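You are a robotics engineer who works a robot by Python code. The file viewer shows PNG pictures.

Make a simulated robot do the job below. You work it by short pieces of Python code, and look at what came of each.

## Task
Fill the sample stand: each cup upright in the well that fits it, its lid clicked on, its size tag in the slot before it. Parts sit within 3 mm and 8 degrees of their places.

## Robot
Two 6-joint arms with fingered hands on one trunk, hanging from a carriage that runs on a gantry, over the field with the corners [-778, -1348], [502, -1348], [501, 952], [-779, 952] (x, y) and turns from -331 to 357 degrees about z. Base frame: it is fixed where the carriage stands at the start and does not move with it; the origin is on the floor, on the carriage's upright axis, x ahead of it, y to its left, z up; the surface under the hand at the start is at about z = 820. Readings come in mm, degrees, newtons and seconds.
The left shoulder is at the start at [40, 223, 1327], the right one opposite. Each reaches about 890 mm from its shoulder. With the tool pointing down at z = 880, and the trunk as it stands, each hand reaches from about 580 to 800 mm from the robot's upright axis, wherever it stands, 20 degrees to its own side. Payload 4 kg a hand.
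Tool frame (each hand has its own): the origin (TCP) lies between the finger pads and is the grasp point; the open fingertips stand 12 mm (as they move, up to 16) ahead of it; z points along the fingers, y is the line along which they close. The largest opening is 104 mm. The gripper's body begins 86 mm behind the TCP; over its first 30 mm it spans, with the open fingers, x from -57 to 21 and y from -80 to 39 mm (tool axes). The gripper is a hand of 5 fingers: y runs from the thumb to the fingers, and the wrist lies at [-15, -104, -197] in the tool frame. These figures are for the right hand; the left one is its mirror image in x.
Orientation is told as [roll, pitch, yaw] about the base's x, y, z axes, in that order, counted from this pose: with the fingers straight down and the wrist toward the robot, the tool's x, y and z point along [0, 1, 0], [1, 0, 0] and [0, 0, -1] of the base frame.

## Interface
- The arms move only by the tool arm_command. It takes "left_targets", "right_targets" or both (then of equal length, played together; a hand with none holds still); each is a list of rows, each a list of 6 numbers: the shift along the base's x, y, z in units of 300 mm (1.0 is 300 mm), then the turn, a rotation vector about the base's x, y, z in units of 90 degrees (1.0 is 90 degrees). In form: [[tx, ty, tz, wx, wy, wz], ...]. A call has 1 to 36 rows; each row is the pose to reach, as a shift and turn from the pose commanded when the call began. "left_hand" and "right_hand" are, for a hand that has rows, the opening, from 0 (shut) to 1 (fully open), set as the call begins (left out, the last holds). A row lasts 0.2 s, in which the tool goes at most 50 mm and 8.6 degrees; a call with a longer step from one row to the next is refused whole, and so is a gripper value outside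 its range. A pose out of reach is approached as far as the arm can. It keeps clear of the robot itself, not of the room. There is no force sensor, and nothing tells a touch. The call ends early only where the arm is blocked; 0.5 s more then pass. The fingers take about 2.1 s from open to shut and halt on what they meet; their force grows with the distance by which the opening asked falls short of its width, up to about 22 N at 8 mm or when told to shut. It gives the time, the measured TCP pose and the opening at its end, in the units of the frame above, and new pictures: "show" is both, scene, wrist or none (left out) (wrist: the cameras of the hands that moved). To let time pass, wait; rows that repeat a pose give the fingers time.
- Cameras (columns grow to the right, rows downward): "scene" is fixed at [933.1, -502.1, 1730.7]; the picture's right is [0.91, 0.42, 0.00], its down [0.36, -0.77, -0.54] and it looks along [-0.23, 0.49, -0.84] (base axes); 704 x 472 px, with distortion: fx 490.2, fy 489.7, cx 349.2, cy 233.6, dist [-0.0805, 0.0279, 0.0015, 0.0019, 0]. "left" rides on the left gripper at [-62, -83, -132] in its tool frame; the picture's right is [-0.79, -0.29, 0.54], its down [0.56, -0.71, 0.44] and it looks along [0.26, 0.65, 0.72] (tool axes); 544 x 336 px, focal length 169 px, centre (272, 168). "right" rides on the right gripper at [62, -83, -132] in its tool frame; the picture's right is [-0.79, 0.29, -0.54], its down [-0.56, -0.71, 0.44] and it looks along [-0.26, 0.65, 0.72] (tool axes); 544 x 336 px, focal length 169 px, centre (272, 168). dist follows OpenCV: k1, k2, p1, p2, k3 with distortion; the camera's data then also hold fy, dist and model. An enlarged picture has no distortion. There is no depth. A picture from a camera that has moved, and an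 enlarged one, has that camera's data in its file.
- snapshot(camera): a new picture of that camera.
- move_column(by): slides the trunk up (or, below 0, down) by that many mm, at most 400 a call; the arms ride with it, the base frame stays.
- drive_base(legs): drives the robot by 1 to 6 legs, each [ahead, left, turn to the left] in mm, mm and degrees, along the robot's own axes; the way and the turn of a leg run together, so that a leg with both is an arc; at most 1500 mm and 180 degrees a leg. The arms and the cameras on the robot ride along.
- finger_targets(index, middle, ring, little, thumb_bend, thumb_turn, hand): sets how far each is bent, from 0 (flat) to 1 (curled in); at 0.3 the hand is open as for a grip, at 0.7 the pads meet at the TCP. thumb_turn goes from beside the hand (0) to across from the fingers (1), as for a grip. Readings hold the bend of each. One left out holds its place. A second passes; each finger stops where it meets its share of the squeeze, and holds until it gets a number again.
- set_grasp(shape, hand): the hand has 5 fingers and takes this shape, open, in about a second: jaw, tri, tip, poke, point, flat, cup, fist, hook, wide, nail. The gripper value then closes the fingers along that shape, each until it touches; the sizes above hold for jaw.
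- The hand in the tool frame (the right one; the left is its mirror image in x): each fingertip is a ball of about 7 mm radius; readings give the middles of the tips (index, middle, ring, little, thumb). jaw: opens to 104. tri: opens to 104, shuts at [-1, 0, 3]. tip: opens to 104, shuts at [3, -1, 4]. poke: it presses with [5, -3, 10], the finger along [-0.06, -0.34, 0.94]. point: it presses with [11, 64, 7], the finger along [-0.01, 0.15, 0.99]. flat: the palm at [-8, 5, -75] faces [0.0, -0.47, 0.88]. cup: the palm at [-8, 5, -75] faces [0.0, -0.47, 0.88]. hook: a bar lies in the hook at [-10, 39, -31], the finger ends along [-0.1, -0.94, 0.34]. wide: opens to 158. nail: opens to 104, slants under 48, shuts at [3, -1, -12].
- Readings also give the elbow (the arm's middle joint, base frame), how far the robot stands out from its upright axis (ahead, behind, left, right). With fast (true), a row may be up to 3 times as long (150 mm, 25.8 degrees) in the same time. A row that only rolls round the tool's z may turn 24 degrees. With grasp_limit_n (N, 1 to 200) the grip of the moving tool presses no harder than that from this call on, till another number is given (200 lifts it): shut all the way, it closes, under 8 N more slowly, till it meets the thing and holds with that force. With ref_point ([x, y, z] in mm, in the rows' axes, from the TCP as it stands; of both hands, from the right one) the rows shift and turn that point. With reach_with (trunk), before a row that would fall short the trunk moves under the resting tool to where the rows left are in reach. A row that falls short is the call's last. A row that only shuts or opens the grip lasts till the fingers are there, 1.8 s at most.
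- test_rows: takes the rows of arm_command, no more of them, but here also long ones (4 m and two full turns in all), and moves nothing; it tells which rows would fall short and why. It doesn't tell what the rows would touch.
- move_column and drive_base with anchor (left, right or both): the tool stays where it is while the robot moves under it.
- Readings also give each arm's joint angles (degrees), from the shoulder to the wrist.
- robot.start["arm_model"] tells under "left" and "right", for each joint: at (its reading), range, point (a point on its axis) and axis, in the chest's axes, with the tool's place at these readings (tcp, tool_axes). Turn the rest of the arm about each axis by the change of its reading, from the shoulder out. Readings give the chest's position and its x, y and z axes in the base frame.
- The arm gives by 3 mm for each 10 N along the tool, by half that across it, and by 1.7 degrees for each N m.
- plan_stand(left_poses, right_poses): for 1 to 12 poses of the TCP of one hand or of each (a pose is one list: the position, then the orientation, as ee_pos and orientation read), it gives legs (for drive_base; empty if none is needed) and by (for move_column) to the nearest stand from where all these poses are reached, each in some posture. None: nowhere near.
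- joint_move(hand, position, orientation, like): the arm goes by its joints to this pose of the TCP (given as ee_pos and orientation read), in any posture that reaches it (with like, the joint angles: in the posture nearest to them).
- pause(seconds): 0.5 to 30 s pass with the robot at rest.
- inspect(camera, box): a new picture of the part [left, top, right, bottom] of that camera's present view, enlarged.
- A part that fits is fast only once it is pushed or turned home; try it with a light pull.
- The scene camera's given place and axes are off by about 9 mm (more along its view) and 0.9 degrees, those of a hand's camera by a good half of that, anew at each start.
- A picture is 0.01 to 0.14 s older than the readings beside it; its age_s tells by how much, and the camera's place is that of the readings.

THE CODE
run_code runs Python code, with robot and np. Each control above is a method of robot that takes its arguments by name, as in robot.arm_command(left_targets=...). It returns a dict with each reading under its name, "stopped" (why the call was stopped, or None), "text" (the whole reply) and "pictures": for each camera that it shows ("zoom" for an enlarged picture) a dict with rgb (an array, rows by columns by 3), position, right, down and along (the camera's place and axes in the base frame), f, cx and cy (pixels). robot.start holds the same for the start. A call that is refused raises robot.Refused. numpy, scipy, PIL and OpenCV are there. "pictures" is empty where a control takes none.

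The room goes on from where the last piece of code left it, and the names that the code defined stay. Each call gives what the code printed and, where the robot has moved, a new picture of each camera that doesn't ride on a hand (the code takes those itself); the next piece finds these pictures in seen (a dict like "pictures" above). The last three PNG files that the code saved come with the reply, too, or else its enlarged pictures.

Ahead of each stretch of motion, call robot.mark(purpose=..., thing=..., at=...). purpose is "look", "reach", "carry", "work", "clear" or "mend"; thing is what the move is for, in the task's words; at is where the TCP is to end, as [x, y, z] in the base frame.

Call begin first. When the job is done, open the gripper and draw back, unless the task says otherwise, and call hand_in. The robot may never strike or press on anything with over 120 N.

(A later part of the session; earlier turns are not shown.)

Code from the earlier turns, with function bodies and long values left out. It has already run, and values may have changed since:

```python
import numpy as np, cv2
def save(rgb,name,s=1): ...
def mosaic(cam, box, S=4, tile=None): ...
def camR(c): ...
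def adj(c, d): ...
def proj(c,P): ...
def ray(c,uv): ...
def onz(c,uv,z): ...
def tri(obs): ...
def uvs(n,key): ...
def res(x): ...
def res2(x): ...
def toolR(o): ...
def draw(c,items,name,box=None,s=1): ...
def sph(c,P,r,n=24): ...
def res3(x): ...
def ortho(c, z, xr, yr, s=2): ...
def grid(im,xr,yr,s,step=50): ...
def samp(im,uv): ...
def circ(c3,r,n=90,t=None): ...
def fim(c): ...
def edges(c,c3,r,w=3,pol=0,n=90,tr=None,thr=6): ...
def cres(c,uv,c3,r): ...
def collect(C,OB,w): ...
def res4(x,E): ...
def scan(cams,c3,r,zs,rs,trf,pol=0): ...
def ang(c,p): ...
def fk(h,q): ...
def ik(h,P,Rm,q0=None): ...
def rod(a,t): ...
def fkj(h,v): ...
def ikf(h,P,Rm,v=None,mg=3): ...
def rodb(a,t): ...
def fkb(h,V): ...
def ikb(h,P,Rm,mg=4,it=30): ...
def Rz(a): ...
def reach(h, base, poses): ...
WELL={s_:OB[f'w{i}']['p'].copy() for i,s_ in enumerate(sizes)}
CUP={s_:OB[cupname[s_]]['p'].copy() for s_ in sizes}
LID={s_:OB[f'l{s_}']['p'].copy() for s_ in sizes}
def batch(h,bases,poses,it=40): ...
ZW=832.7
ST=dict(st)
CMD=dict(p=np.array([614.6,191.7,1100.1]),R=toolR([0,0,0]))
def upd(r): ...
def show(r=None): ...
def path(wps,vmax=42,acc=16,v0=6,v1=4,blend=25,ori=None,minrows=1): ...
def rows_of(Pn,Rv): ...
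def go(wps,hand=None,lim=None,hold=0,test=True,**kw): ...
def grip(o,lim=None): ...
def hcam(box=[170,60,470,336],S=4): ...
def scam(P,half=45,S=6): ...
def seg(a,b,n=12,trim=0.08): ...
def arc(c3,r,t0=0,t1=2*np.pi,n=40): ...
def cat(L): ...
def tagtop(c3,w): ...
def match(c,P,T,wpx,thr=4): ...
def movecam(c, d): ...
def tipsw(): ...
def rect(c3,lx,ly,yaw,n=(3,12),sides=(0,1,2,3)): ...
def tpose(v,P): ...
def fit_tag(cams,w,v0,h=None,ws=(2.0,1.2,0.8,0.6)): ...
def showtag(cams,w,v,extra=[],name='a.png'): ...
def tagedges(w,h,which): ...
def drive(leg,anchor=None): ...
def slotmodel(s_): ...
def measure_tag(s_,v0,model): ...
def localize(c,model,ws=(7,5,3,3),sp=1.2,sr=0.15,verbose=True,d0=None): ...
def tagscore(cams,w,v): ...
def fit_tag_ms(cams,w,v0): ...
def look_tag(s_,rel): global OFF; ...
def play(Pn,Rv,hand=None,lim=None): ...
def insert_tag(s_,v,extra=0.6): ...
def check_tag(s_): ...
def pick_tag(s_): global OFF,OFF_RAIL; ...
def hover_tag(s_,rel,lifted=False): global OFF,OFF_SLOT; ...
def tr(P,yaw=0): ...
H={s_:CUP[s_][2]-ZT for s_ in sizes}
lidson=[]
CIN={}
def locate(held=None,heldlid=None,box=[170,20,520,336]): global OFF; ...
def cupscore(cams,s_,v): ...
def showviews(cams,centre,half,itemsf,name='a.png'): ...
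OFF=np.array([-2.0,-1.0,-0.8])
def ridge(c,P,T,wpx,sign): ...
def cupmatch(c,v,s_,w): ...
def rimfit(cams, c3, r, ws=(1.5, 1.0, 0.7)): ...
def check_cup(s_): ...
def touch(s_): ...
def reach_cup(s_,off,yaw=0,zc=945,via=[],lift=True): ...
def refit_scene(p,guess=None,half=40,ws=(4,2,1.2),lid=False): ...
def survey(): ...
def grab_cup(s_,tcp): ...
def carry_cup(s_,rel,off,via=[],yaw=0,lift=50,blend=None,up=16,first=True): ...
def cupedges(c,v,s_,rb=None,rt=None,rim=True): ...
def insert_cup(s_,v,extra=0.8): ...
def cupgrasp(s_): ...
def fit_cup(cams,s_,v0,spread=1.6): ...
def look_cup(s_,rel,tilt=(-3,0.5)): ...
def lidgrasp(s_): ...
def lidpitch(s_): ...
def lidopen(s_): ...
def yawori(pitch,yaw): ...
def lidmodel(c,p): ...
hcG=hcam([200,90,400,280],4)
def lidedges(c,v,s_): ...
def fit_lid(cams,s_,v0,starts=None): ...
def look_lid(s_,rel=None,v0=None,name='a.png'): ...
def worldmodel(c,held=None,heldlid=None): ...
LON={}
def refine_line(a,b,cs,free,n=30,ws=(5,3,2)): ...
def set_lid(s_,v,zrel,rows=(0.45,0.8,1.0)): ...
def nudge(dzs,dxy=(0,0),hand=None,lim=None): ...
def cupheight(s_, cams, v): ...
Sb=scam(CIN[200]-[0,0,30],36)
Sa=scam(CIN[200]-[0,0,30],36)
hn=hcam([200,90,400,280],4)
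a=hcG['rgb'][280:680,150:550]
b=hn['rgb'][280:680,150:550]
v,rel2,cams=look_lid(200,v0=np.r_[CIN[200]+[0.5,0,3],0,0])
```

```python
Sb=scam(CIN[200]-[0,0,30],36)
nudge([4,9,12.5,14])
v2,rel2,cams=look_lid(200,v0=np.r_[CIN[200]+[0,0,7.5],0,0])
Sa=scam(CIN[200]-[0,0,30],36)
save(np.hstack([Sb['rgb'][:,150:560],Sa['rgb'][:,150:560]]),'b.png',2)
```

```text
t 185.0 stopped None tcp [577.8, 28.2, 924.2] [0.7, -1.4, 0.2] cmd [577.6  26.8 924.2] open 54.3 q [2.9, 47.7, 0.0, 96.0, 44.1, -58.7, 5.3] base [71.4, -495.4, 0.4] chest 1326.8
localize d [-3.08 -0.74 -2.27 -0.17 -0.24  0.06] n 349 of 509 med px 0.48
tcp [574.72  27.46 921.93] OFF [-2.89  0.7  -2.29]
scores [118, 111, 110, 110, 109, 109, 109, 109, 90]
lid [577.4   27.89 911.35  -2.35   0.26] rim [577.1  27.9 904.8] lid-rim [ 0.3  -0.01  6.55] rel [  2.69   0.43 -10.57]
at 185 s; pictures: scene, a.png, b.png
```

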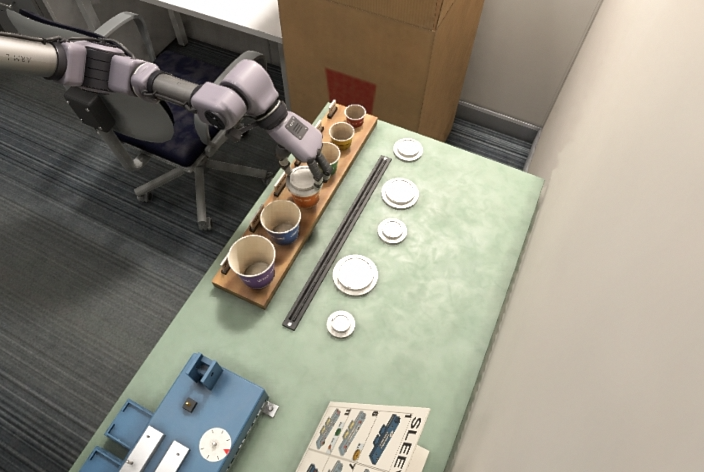

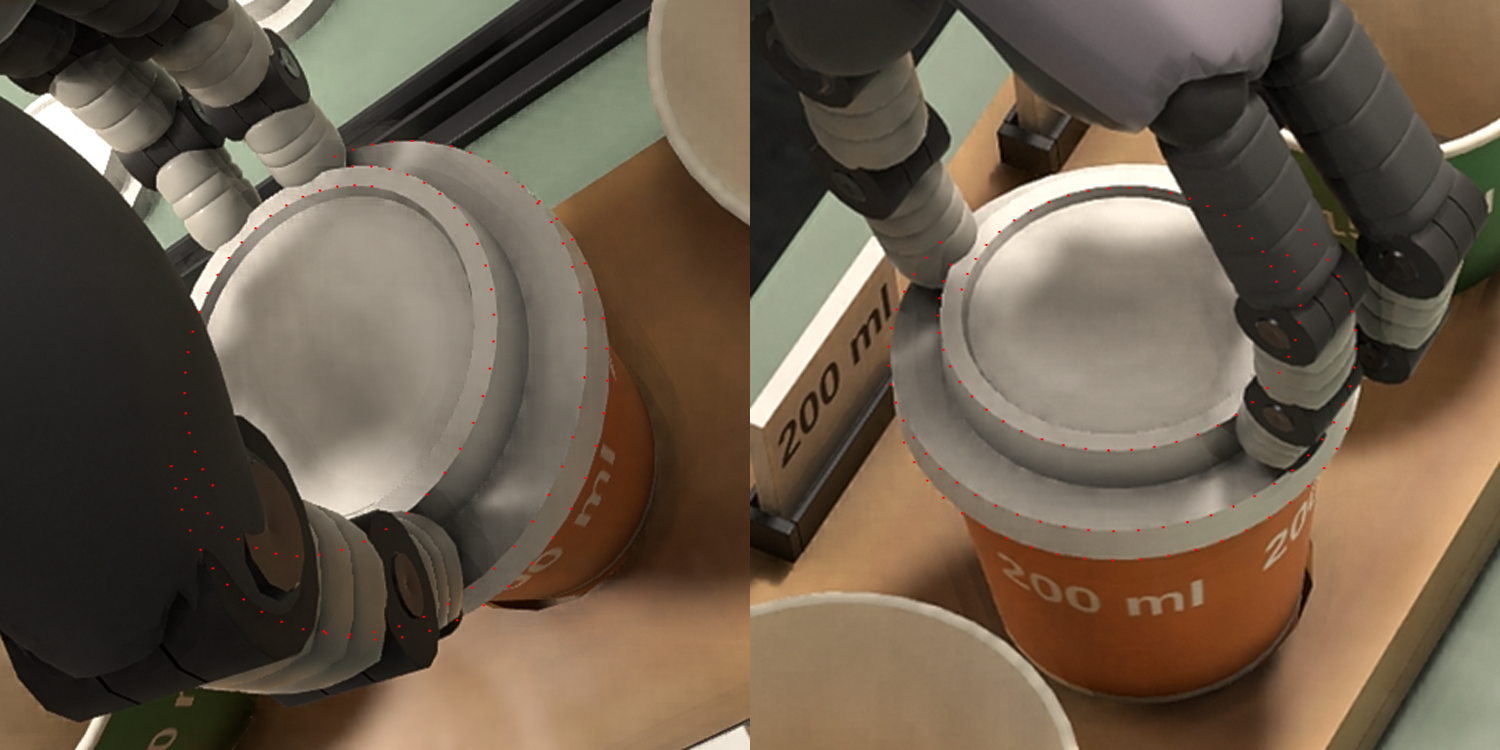

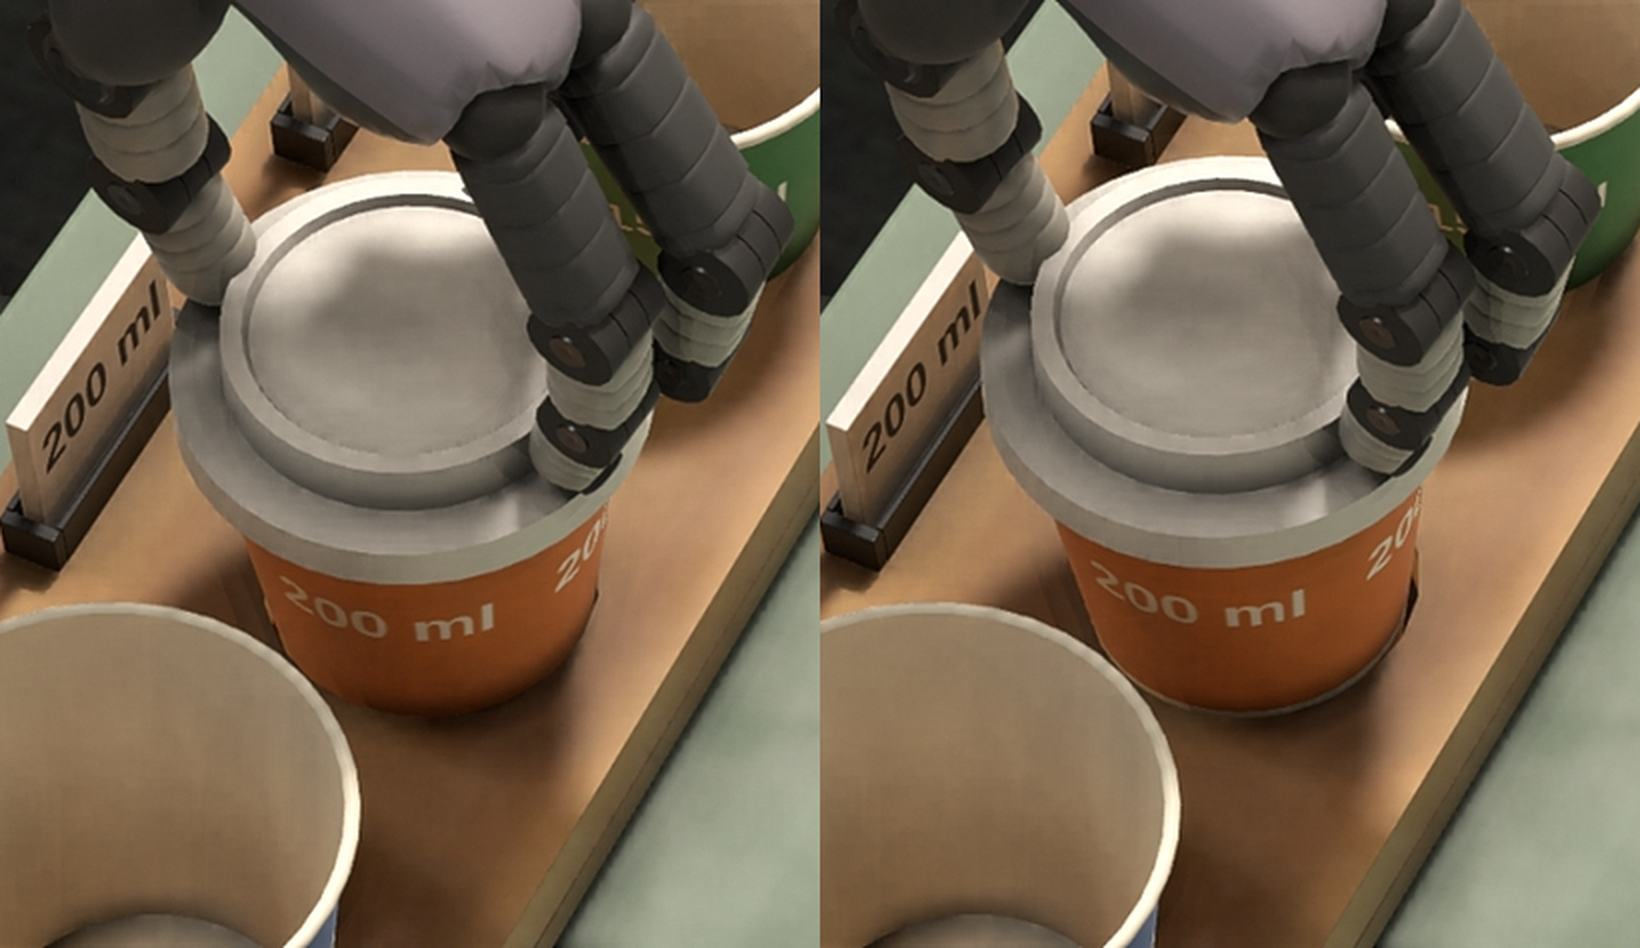

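```python
nudge([-2.5,-4.6],dxy=(0.0,1.0))
grip(lidopen(200)+0.02)
v,rel2,cams=look_lid(200,v0=np.r_[WELL[200][:2],907.3,0,0]); print('off well',v[:2]-WELL[200][:2])
LON[200]=np.r_[v[:3],LID[200][3]]; lidson.append(200); survey()
```

```text
t 185.9 stopped None tcp [579.2, 28.3, 919.9] [0.7, -1.4, 0.2] cmd [577.6  27.8 919.6] open 54.3 q [3.1, 47.2, 0.0, 95.2, 44.0, -58.3, 4.6] base [71.4, -495.4, 0.4] chest 1326.9
t 187.4 stopped None tcp [579.1, 28.4, 919.8] [0.7, -1.4, 0.2] cmd [577.6  27.8 919.6] open 74.6 q [3.1, 47.2, 0.0, 95.2, 44.0, -58.3, 4.6] base [71.4, -495.4, 0.4] chest 1326.9
 tips [[-9.5, 44.3, 4.0], [11.0, 44.2, 4.5], [26.5, -6.9, -55.7], [42.2, -9.9, -62.1], [0.1, -45.7, 2.3]]
localize d [-2.75 -0.54 -1.81 -0.12 -0.16  0.06] n 347 of 503 med px 0.51
tcp [576.35  27.86 917.99] OFF [-1.25  0.1  -1.63]
scores [130, 126, 125, 125, 125, 125, 124, 124, 124]
lid [577.28  27.87 907.42  -1.35   0.33] rim [577.1  27.9 904.8] lid-rim [ 0.18 -0.03  2.62] rel [  0.93   0.02 -10.57]
off well [ 0.15 -0.6 ]

lid 65 [ 0.1 -0. ] 1.0 | lid 100 [ 0.1 -0.1] 1.0 | lid 150 [-0.1  0.1] 1.0 | lid 250 [-0.  0.] 1.0 | lid 350 [ 0.1 -0. ] 1.0 |
at 187 s; pictures: scene, a.png
```

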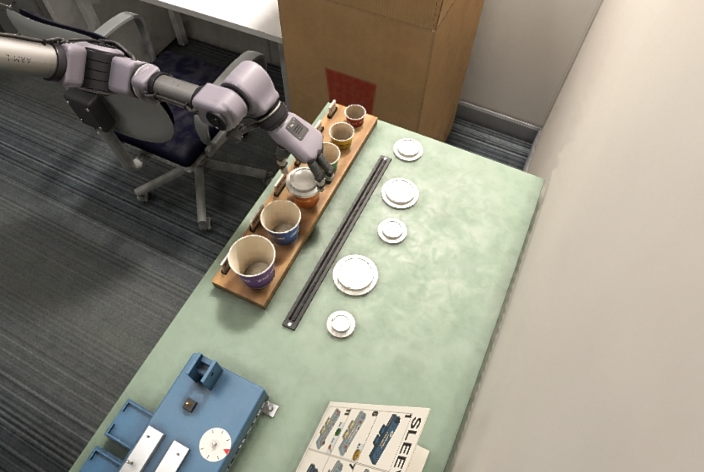

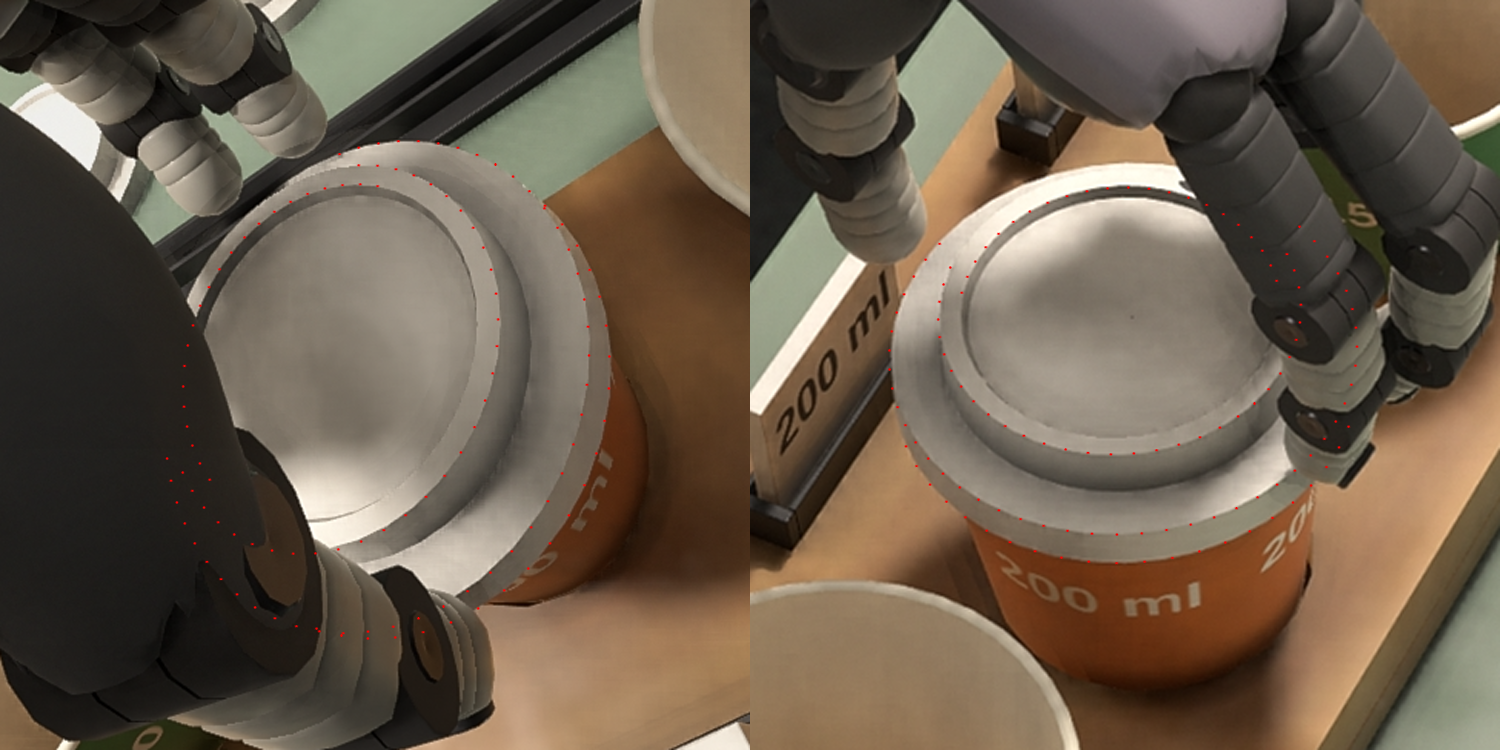

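```python
def lidopen(s_): return (2*(LID[s_][3]-9)+11)/104
def fetch_lid(s_,w,off,yaw=0,blend=(10,40),hand=True):
    robot.mark(purpose='reach',thing=f'{s_} ml lid',at=list(lidgrasp(s_)))
    g=lidgrasp(s_)-off
    go(w+[[g[0],g[1],max(900,w[-1][2]-25) if w else 900],g+[0,0,8]],ori=[0,lidpitch(s_),yaw],hand=lidopen(s_) if hand else None,blend=list(blend),vmax=40,acc=9)
    hc2,tcp=locate(); p,q_=refit_scene(LID[s_],ws=(1.5,1.0)); print('lid check',(p-LID[s_])[:2],q_)
    assert np.abs(tcp-lidgrasp(s_)-[0,0,8]).max()<4
    go([lidgrasp(s_)-OFF-[0,0,0.3]],vmax=6,acc=5,v0=3,v1=2)
    grip(0,lim=8)
    save(hcam([200,90,400,280],4)['rgb'],'b.png')
    want=2*(LID[s_][3]-9); print('boss',want)
    assert abs(ST['left_opening']-want)<7
def hover_lid(s_,w,off,blend,yaw=0):
    rel=np.array([0.8,0.7,-10.3])
    robot.mark(purpose='carry',thing=f'{s_} ml lid',at=list(CIN[s_]+[0,0,14]))
    tgt=CIN[s_]+[0,0,14]-rel-off
    go(w+[tgt+[0,0,18],tgt],ori=[0.5,lidpitch(s_),yaw],blend=list(blend)+[16],vmax=38,acc=8)
    return look_lid(s_,rel)
def rim_scene(s_):
    p,q_=refit_scene(np.r_[CIN[s_][:2],ZW+H[s_],CUP[s_][3]],half=30,ws=(1.8,1.0)); print('rim',s_,p[:3],'was',CIN[s_],'q',round(q_,2),'off well',p[:2]-WELL[s_][:2])
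    if q_>0.6: CIN[s_]=p[:3].copy()
for s_ in (350,250): rim_scene(s_)
p=CMD['p'].copy()
fetch_lid(350,[p+[0,0,26]],np.array([-2.5,-0.3,-2.0]),blend=(10,36))
```

```text
rim 350 [ 578.35 -180.04  922.93] was [ 578.56 -180.53  922.65] q 0.89 off well [-0.76  0.03]
rim 250 [577.22 -71.52 908.75] was [578.57 -72.72 908.67] q 0.89 off well [-0.88  0.52]
t 190.1 stopped None tcp [757.2, -87.0, 847.4] [0.0, -1.1, 0.2] cmd [755.  -86.8 847.3] open 86.2 q [41.8, 14.1, 0.0, 44.1, 18.5, -49.3, -13.1] base [71.4, -495.4, 0.4] chest 1326.9
localize d [-3.43 -1.68 -2.28 -0.06 -0.32 -0.09] n 114 of 167 med px 0.31
tcp [753.77 -88.68 845.12] OFF [-1.22 -1.89 -2.18]
lid check [ 0.14 -0.  ] 0.6388888888888888
t 191.0 stopped None tcp [756.5, -85.4, 839.8] [0.0, -1.1, 0.3] cmd [753.7 -85.2 839.2] open 86.2 q [42.2, 14.1, 0.0, 42.0, 19.0, -47.7, -13.9] base [71.4, -495.4, 0.4] chest 1326.9
t 192.1 stopped None tcp [756.6, -85.8, 839.5] [0.1, -1.1, 0.3] cmd [753.7 -85.2 839.2] open 72.5 q [42.2, 14.1, 0.0, 41.9, 18.9, -47.6, -13.9] base [71.4, -495.4, 0.4] chest 1326.9
 tips [[-8.8, 42.0, 5.1], [9.9, 40.9, 4.0], [26.5, -6.9, -55.7], [42.2, -9.9, -62.1], [-0.7, -45.3, 2.1]]
boss 75.207674034209
at 192 s; pictures: scene, b.png
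```

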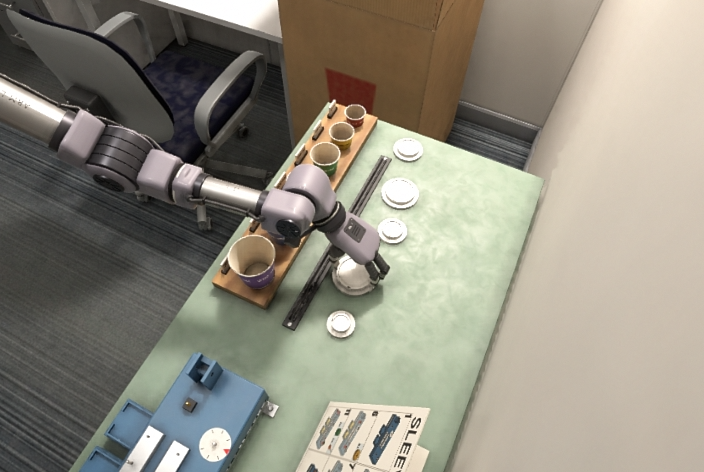

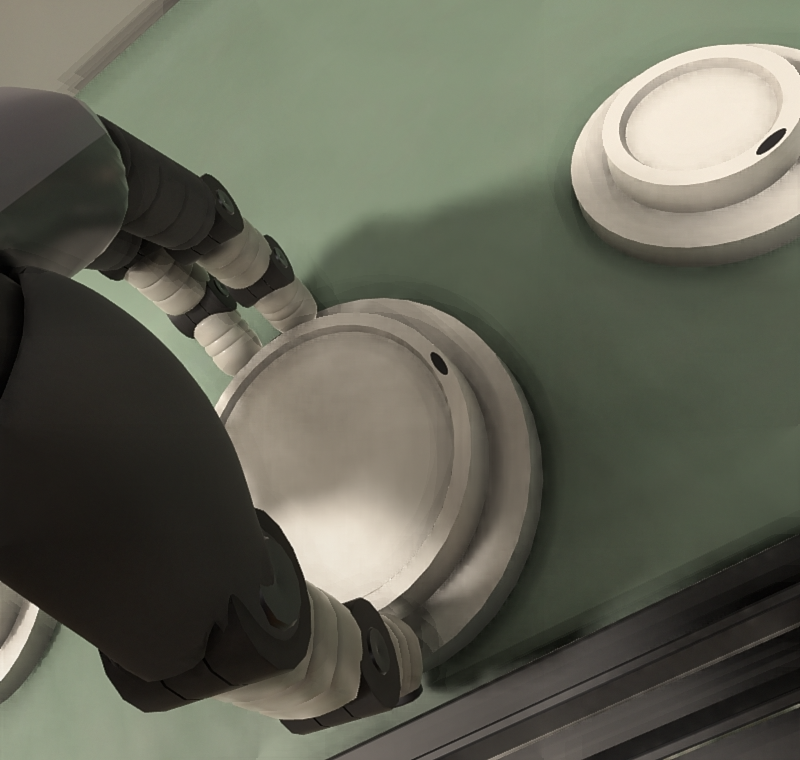

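```python
p=CMD['p'].copy()
v,rel,cams=hover_lid(350,[p+[0,0,122]],np.array([-2.8,-0.7,-1.5]),[60])
```

```text
t 195.1 stopped None tcp [581.5, -179.9, 949.2] [0.4, -1.0, 0.2] cmd [ 580.4 -180.   948.7] open 67.5 q [8.8, 11.2, 0.0, 114.6, 9.5, -85.1, 4.5] base [71.4, -495.4, 0.4] chest 1326.9
localize d [-3.4  -0.9  -2.57 -0.1  -0.32  0.07] n 215 of 345 med px 0.27
tcp [ 578.1  -180.8   946.63] OFF [-2.25 -0.76 -2.11]
scores [133, 130, 129, 129, 128, 102, 95, 81, 64]
lid [ 578.48 -181.68  937.35   -2.99    0.06] rim [ 578.35 -180.04  922.93] lid-rim [ 0.13 -1.64 14.42] rel [ 0.38 -0.88 -9.28]
at 195 s; pictures: scene, a.png
```

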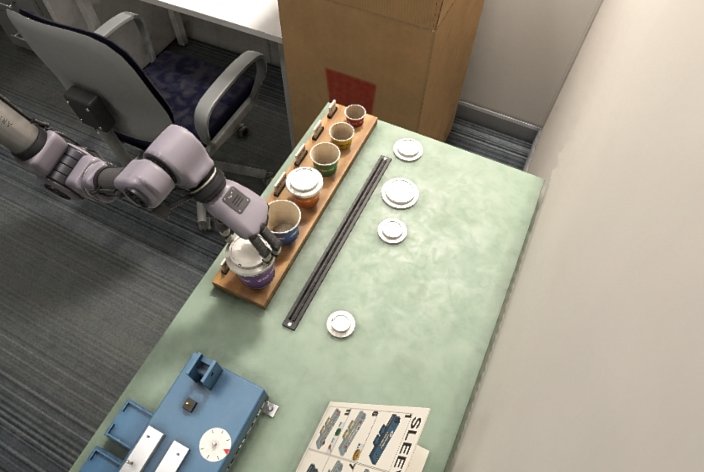

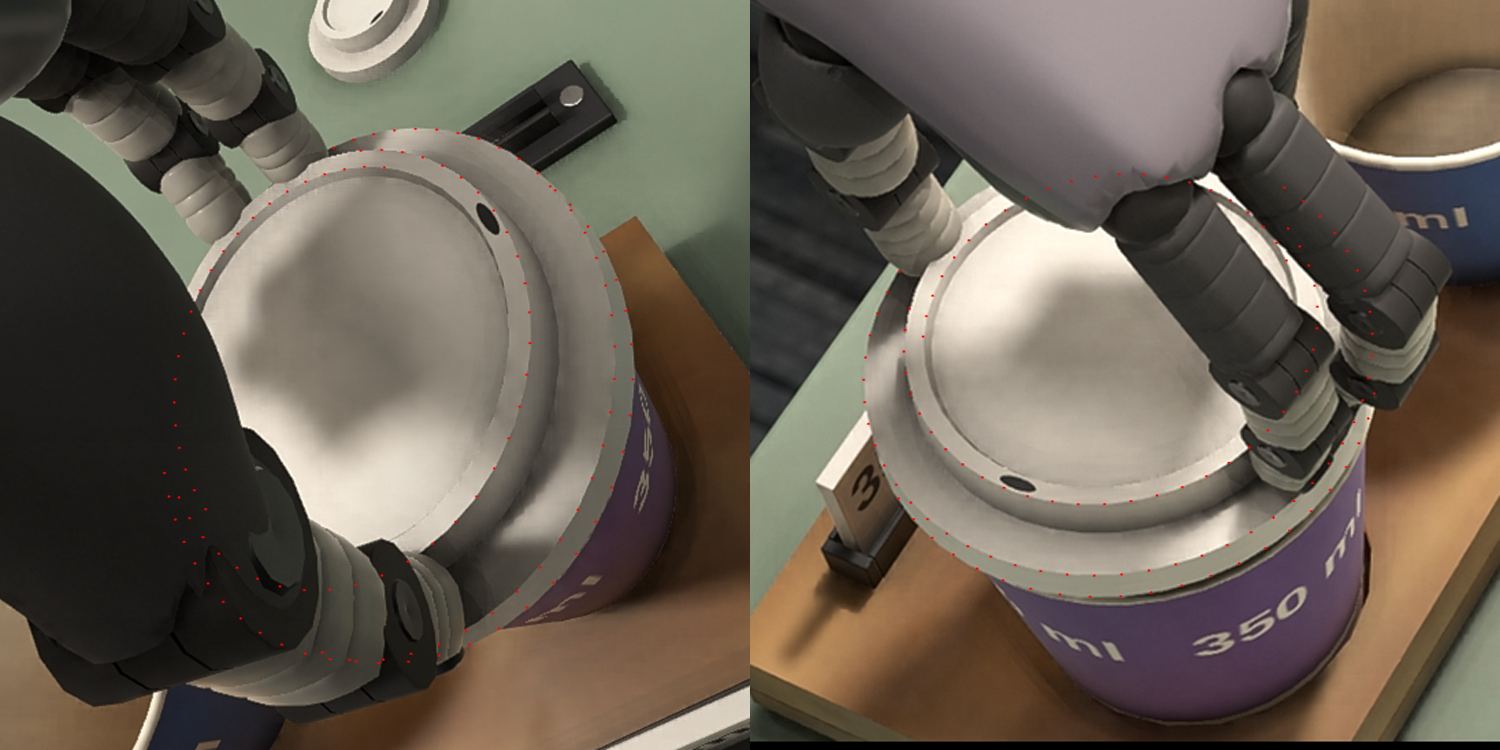

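```python
def press_lid(s_,v,rel,depth,lift=4.0):
    v=v.copy(); v[3]+=0.9
    set_lid(s_,v,3.6)
    v1,_,cams=look_lid(s_,v0=np.r_[CIN[s_]+[0,0,4],0,0])
    e=v1[:3]-CIN[s_]; assert np.hypot(e[0],e[1])<2.2 and e[2]<6.5 and abs(v1[3]+0.9)<3 and abs(v1[4])<3,e
    robot.mark(purpose='work',thing=f'{s_} ml lid',at=list(CIN[s_]+[0,0,13]))
    Sb=scam(CIN[s_]-[0,0,H[s_]*0.4],20+H[s_]*0.22)
    p=CMD['p'].copy(); zc=3.4-e[2]          # further travel until the lid bears on the rim
    dz=[zc-depth*0.35,zc-depth*0.72,zc-depth,zc-depth]; dx=[-0.6,-1.2,-1.7,-1.7]
    play(np.array([p+[a,0.4*a,b] for a,b in zip(dx,dz)]),np.zeros((4,3)))
    print('deflection',(np.array(ST['left_ee_pos'])-CMD['p']).round(1),ST['left_fingertips'])
    w=np.r_[WELL[s_][:2]-v1[:2],0]*0.7
    play(np.array([p+[-1,-0.4,zc-depth*0.6],p+[0,0,zc-depth*0.12],p+w*0.6+[0,0,zc+lift*0.6],p+w+[0,0,zc+lift]]),np.zeros((4,3)))
    Sa=scam(CIN[s_]-[0,0,H[s_]*0.4],20+H[s_]*0.22)
    v2,_,cams=look_lid(s_,v0=np.r_[CIN[s_]+[0,0,3+lift],0,0])
    save(np.hstack([Sb['rgb'][:,150:560],Sa['rgb'][:,150:560]]),'b.png',2)
    return v2
v2=press_lid(350,v,rel,11.5)
```

```text
t 196.3 stopped None tcp [581.5, -177.9, 938.6] [2.7, -1.2, 0.1] cmd [ 580.2 -178.7  937.9] open 67.8 q [8.2, 9.4, 0.0, 113.3, 6.0, -83.1, 2.3] base [71.4, -495.4, 0.4] chest 1326.9
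localize d [-4.36 -0.05 -2.8  -0.19 -0.3  -0.11] n 212 of 345 med px 0.49
tcp [ 577.14 -177.95  935.8 ] OFF [-3.07  0.79 -2.14]
scores [132, 132, 132, 132, 132, 130, 129, 125, 123]
lid [ 578.78 -180.14  926.59   -1.36   -0.21] rim [ 578.35 -180.04  922.93] lid-rim [ 0.43 -0.1   3.66] rel [ 1.63 -2.19 -9.21]
t 197.2 stopped None tcp [583.4, -179.3, 935.2] [2.8, -1.7, 0.1] cmd [ 578.5 -179.4  926.2] open 66.7 q [7.7, 9.3, 0.0, 113.0, 5.8, -81.9, 2.3] base [71.3, -495.4, 0.4] chest 1327.2
deflection [4.9 0.1 9. ] [[-9.0, 41.0, 2.5], [9.7, 40.3, 3.9], [26.4, -4.8, -65.4], [42.9, -7.2, -71.4], [-0.4, -44.5, 3.2]]
t 198.3 stopped None tcp [581.8, -179.3, 941.7] [2.8, -1.1, 0.1] cmd [ 580.4 -178.7  941.7] open 67.0 q [8.4, 9.5, 0.0, 113.6, 6.1, -83.7, 2.4] base [71.4, -495.4, 0.4] chest 1326.8
localize d [-3.7  -0.28 -2.6  -0.09 -0.4  -0.2 ] n 194 of 348 med px 0.31
tcp [ 578.1  -179.58  939.1 ] OFF [-2.35 -0.89 -2.58]
scores [132, 132, 131, 131, 130, 130, 130, 129, 129]
lid [ 578.12 -180.06  928.96   -1.55   -0.03] rim [ 578.35 -180.04  922.93] lid-rim [-0.23 -0.01  6.03] rel [  0.02  -0.48 -10.14]
at 198 s; pictures: scene, a.png, b.png
```

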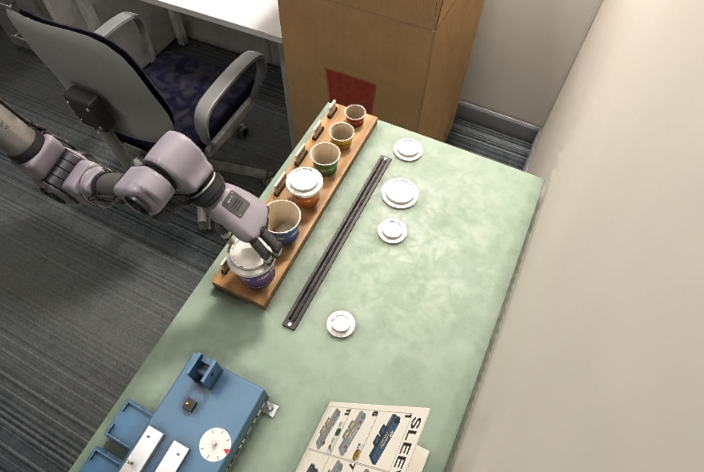

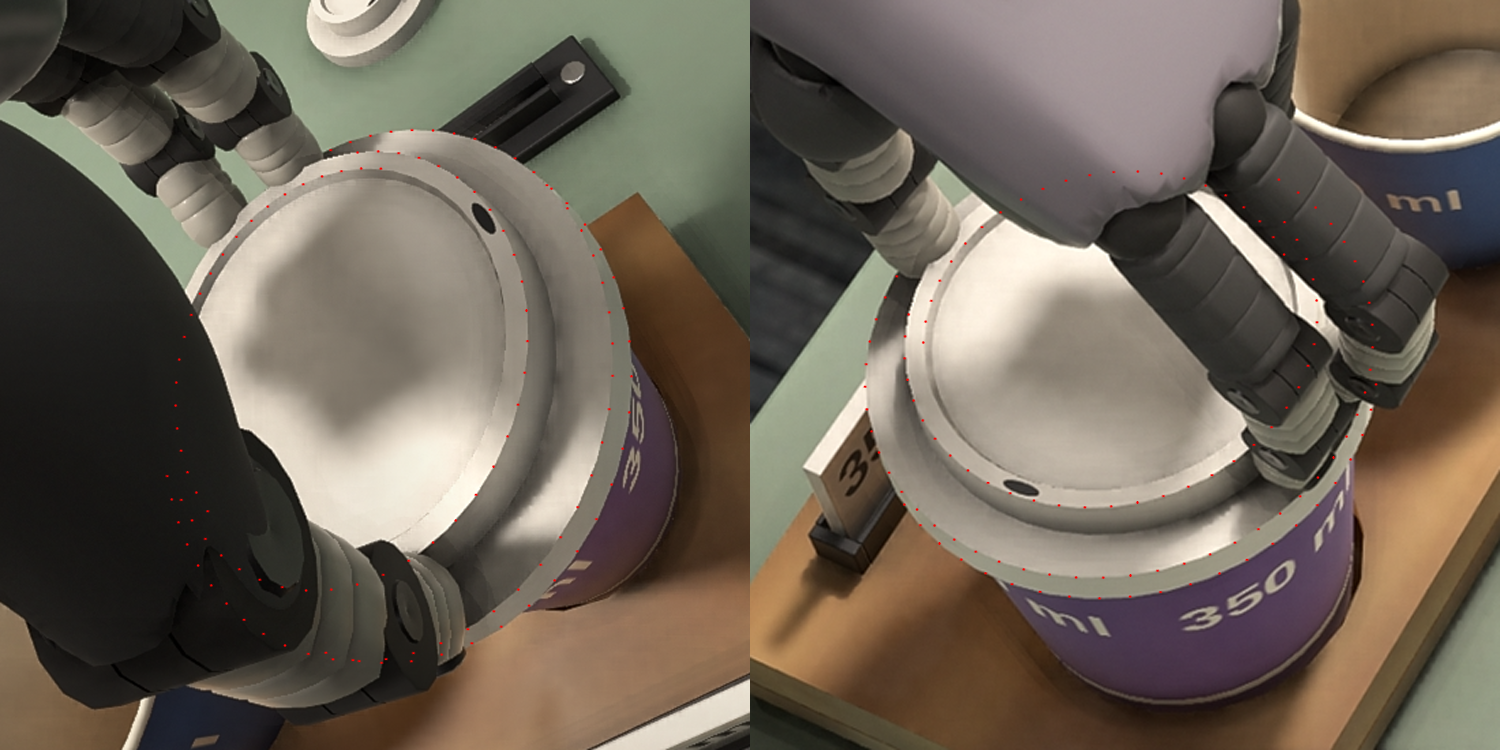

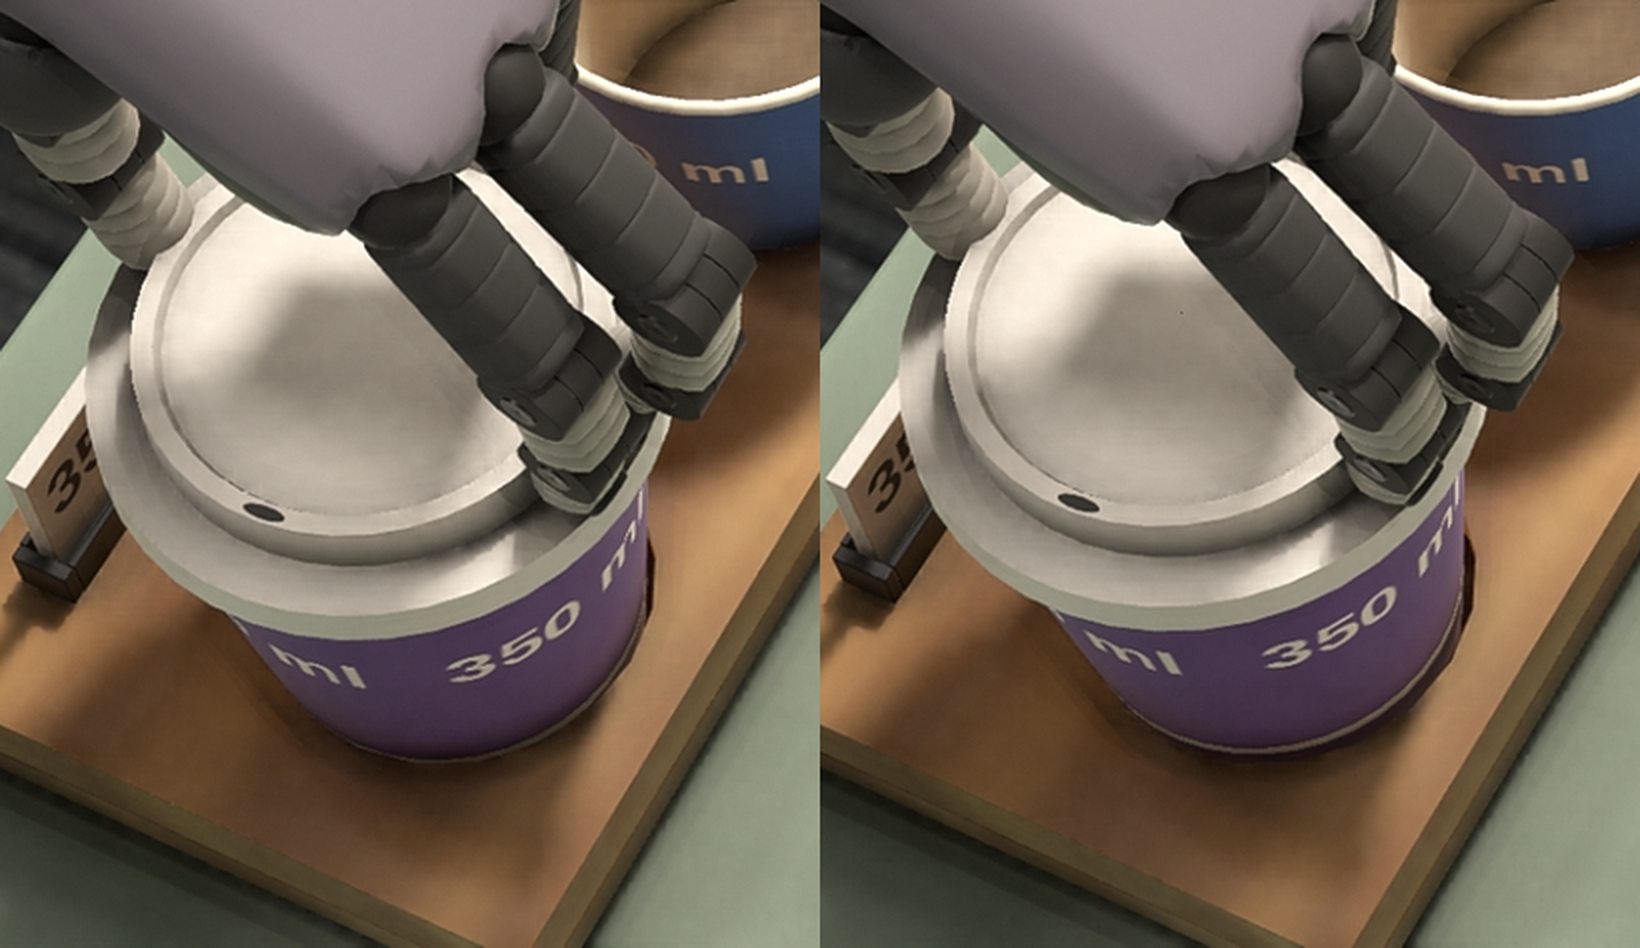

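```python
def release_lid(s_,v2):
    dz=CIN[s_][2]+2.3-v2[2]; dxy=(WELL[s_][:2]-v2[:2])*0.8
    nudge([dz*0.6,dz],dxy=dxy)
    robot.mark(purpose='clear',thing=f'{s_} ml lid',at=list(CMD['p']))
    grip(lidopen(s_))
    v,_,cams=look_lid(s_,v0=np.r_[WELL[s_][:2],CIN[s_][2]+2.6,0,0],name='c.png'); print('off well',v[:2]-WELL[s_][:2])
    LON[s_]=np.r_[v[:3],LID[s_][3]]; lidson.append(s_); survey()
release_lid(350,v2)
p=CMD['p'].copy()
robot.mark(purpose='reach',thing='65 ml lid',at=list(lidgrasp(65)))
go([p+[0,0,22],[690,-190,952]],ori=[0,-1.5,0],blend=8,vmax=36,acc=10,v1=12)
fetch_lid(65,[],np.array([-1.6,-0.8,-2.2]),blend=(36,))
```

```text
t 199.0 stopped None tcp [581.7, -178.3, 939.4] [2.9, -1.1, 0.1] cmd [ 581.2 -178.7  937.9] open 67.0 q [8.3, 9.5, 0.0, 113.1, 6.0, -83.1, 2.3] base [71.3, -495.4, 0.4] chest 1326.9
t 200.4 stopped None tcp [582.0, -178.3, 939.5] [2.8, -1.1, 0.1] cmd [ 581.2 -178.7  937.9] open 83.9 q [8.4, 9.4, 0.0, 113.1, 6.0, -83.1, 2.3] base [71.4, -495.4, 0.4] chest 1326.9
 tips [[-9.9, 50.0, 2.8], [10.3, 50.8, 3.9], [26.4, -6.6, -55.8], [42.5, -8.6, -63.2], [0.2, -51.4, 3.1]]
localize d [-3.28 -1.09 -1.06 -0.07 -0.39 -0.04] n 215 of 344 med px 0.49
tcp [ 578.72 -179.39  938.44] OFF [-2.52 -0.7   0.49]
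scores [136, 136, 135, 135, 134, 134, 133, 76, 60]
lid [ 579.51 -180.78  924.82   -0.8     0.42] rim [ 578.35 -180.04  922.93] lid-rim [ 1.16 -0.74  1.89] rel [  0.79  -1.38 -13.63]
off well [ 0.39 -0.71]

lid 65 [ 0.1 -0. ] 1.0 | lid 100 [ 0.1 -0. ] 1.0 | lid 150 [-0.1  0.1] 1.0 | lid 250 [-0.   0.1] 1.0 | 
t 202.0 stopped None tcp [691.3, -190.1, 954.0] [-0.1, -1.3, 0.0] cmd [ 690. -190.  952.] open 83.9 q [26.7, 6.0, 0.0, 90.4, 6.1, -78.8, 0.0] base [71.4, -495.4, 0.4] chest 1326.9
t 204.0 stopped None tcp [777.1, -196.3, 848.9] [0.0, -1.5, 0.0] cmd [ 774.9 -195.7  847.5] open 47.6 q [41.1, 3.3, 0.0, 46.4, 4.4, -49.0, -3.1] base [71.3, -495.4, 0.4] chest 1326.9
localize d [-4.75 -0.78 -3.12 -0.03  0.07 -0.04] n 38 of 54 med px 0.02
tcp [ 772.35 -197.08  845.78] OFF [-2.55 -1.43 -1.72]
lid check [ 0.09 -0.05] 0.5416666666666666
t 204.7 stopped None tcp [778.4, -195.4, 839.7] [0.0, -1.5, 0.0] cmd [ 775.9 -195.   838.7] open 47.6 q [41.9, 3.2, 0.0, 43.3, 4.5, -46.7, -3.3] base [71.4, -495.4, 0.4] chest 1326.9
t 206.0 stopped None tcp [778.3, -195.4, 839.9] [0.0, -1.5, 0.0] cmd [ 775.9 -195.   838.7] open 33.2 q [41.8, 3.2, 0.0, 43.4, 4.5, -46.7, -3.3] base [71.4, -495.4, 0.4] chest 1326.9
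 tips [[-8.4, 24.6, 4.1], [9.5, 22.7, 4.4], [25.3, -7.5, -57.3], [41.6, -9.0, -63.4], [0.2, -25.8, 3.0]]
boss 37.21334340999781
at 206 s; pictures: scene, c.png, b.png
```

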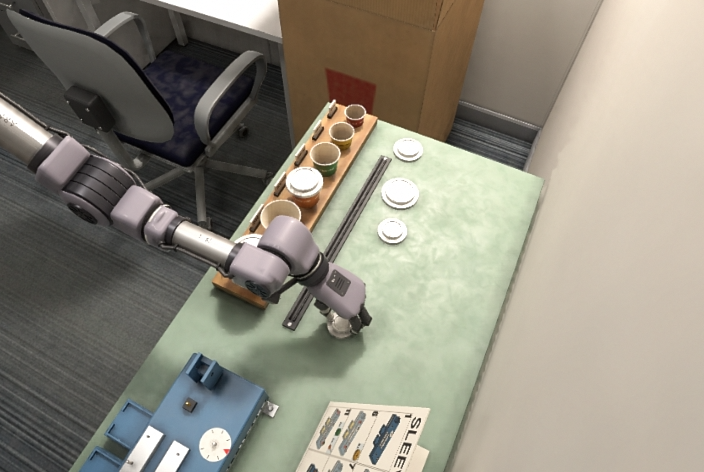

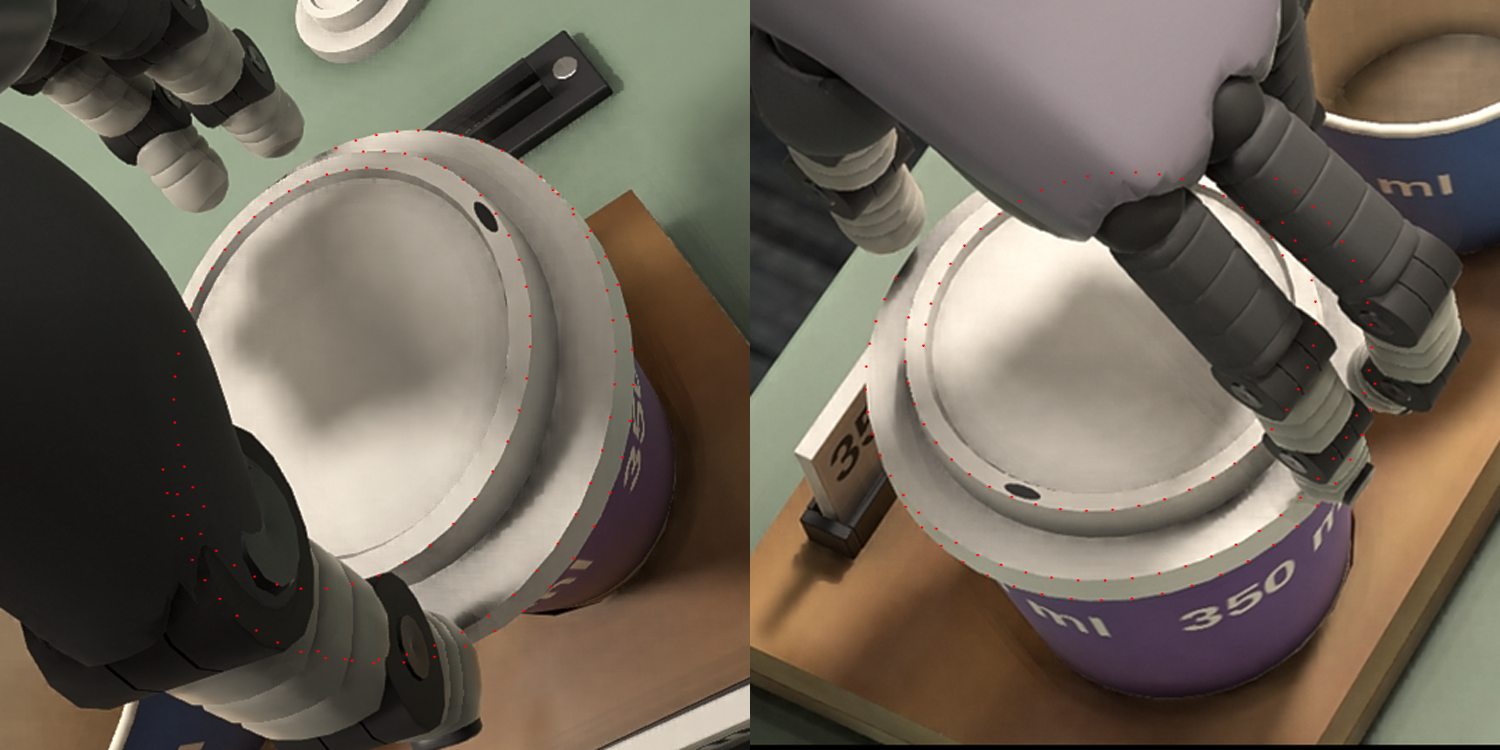

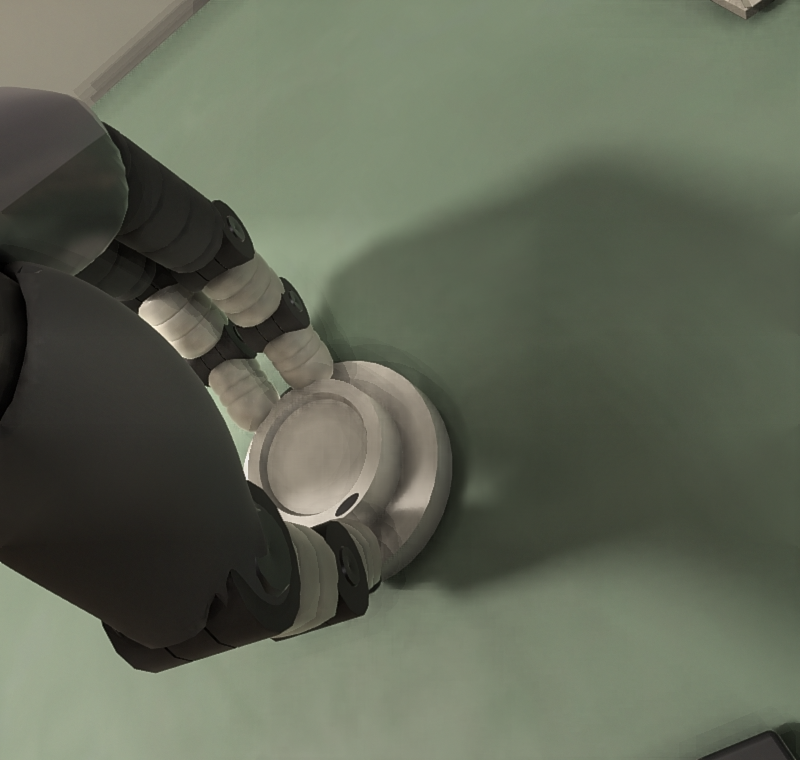

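```python
for s_ in (65,100,150): rim_scene(s_)
robot.mark(purpose='carry',thing='65 ml lid',at=list(CIN[65]+[0,0,14]))
p=CMD['p'].copy(); go([p+[0,0,40],[730,-130,922]],blend=30,vmax=32,acc=8)
drive([14,358,0])
v,rel,cams=hover_lid(65,[],np.array([-3,-0.6,-1.8]),[])
```

```text
rim 65 [574.06 287.08 878.14] was [574.28 286.17 878.22] q 0.99 off well [-0.66  1.09]
rim 100 [576.17 208.78 885.84] was [576.01 208.53 885.29] q 1.0 off well [0.81 0.64]
rim 150 [577.28 123.73 896.58] was [577.87 122.47 897.15] q 0.99 off well [1.09 1.67]
t 208.1 stopped None tcp [731.4, -130.0, 922.6] [0.1, -1.8, 0.1] cmd [ 730. -130.  922.] open 31.0 q [32.6, 12.3, 0.0, 73.6, 13.2, -67.8, -3.8] base [71.4, -495.4, 0.4] chest 1326.9
t 210.7 stopped None tcp [743.4, 229.2, 923.1] [0.1, -1.8, 0.1] cmd [743.4 229.2 923.1] open 31.0 q [32.6, 12.3, 0.0, 73.6, 13.2, -67.8, -3.8] base [87.2, -140.6, 0.1] chest 1327.8
t 212.9 stopped None tcp [576.5, 286.9, 903.0] [0.4, -2.0, 0.1] cmd [576.3 287.  904.2] open 31.0 q [-0.7, 33.8, 0.0, 107.4, 27.7, -65.3, 10.5] base [87.2, -140.2, 0.1] chest 1327.8
localize d [-2.92 -0.38  0.79 -0.25  0.05  0.04] n 259 of 296 med px 0.37
tcp [573.58 286.52 903.79] OFF [-2.68 -0.47 -0.44]
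scores [142, 139, 139, 139, 126, 79, 79, 69, 68]
lid [575.73 286.57 892.29  -1.15  -0.06] rim [574.06 287.08 878.14] lid-rim [ 1.66 -0.51 14.16] rel [  2.15   0.05 -11.5 ]
at 213 s; pictures: scene, a.png
```

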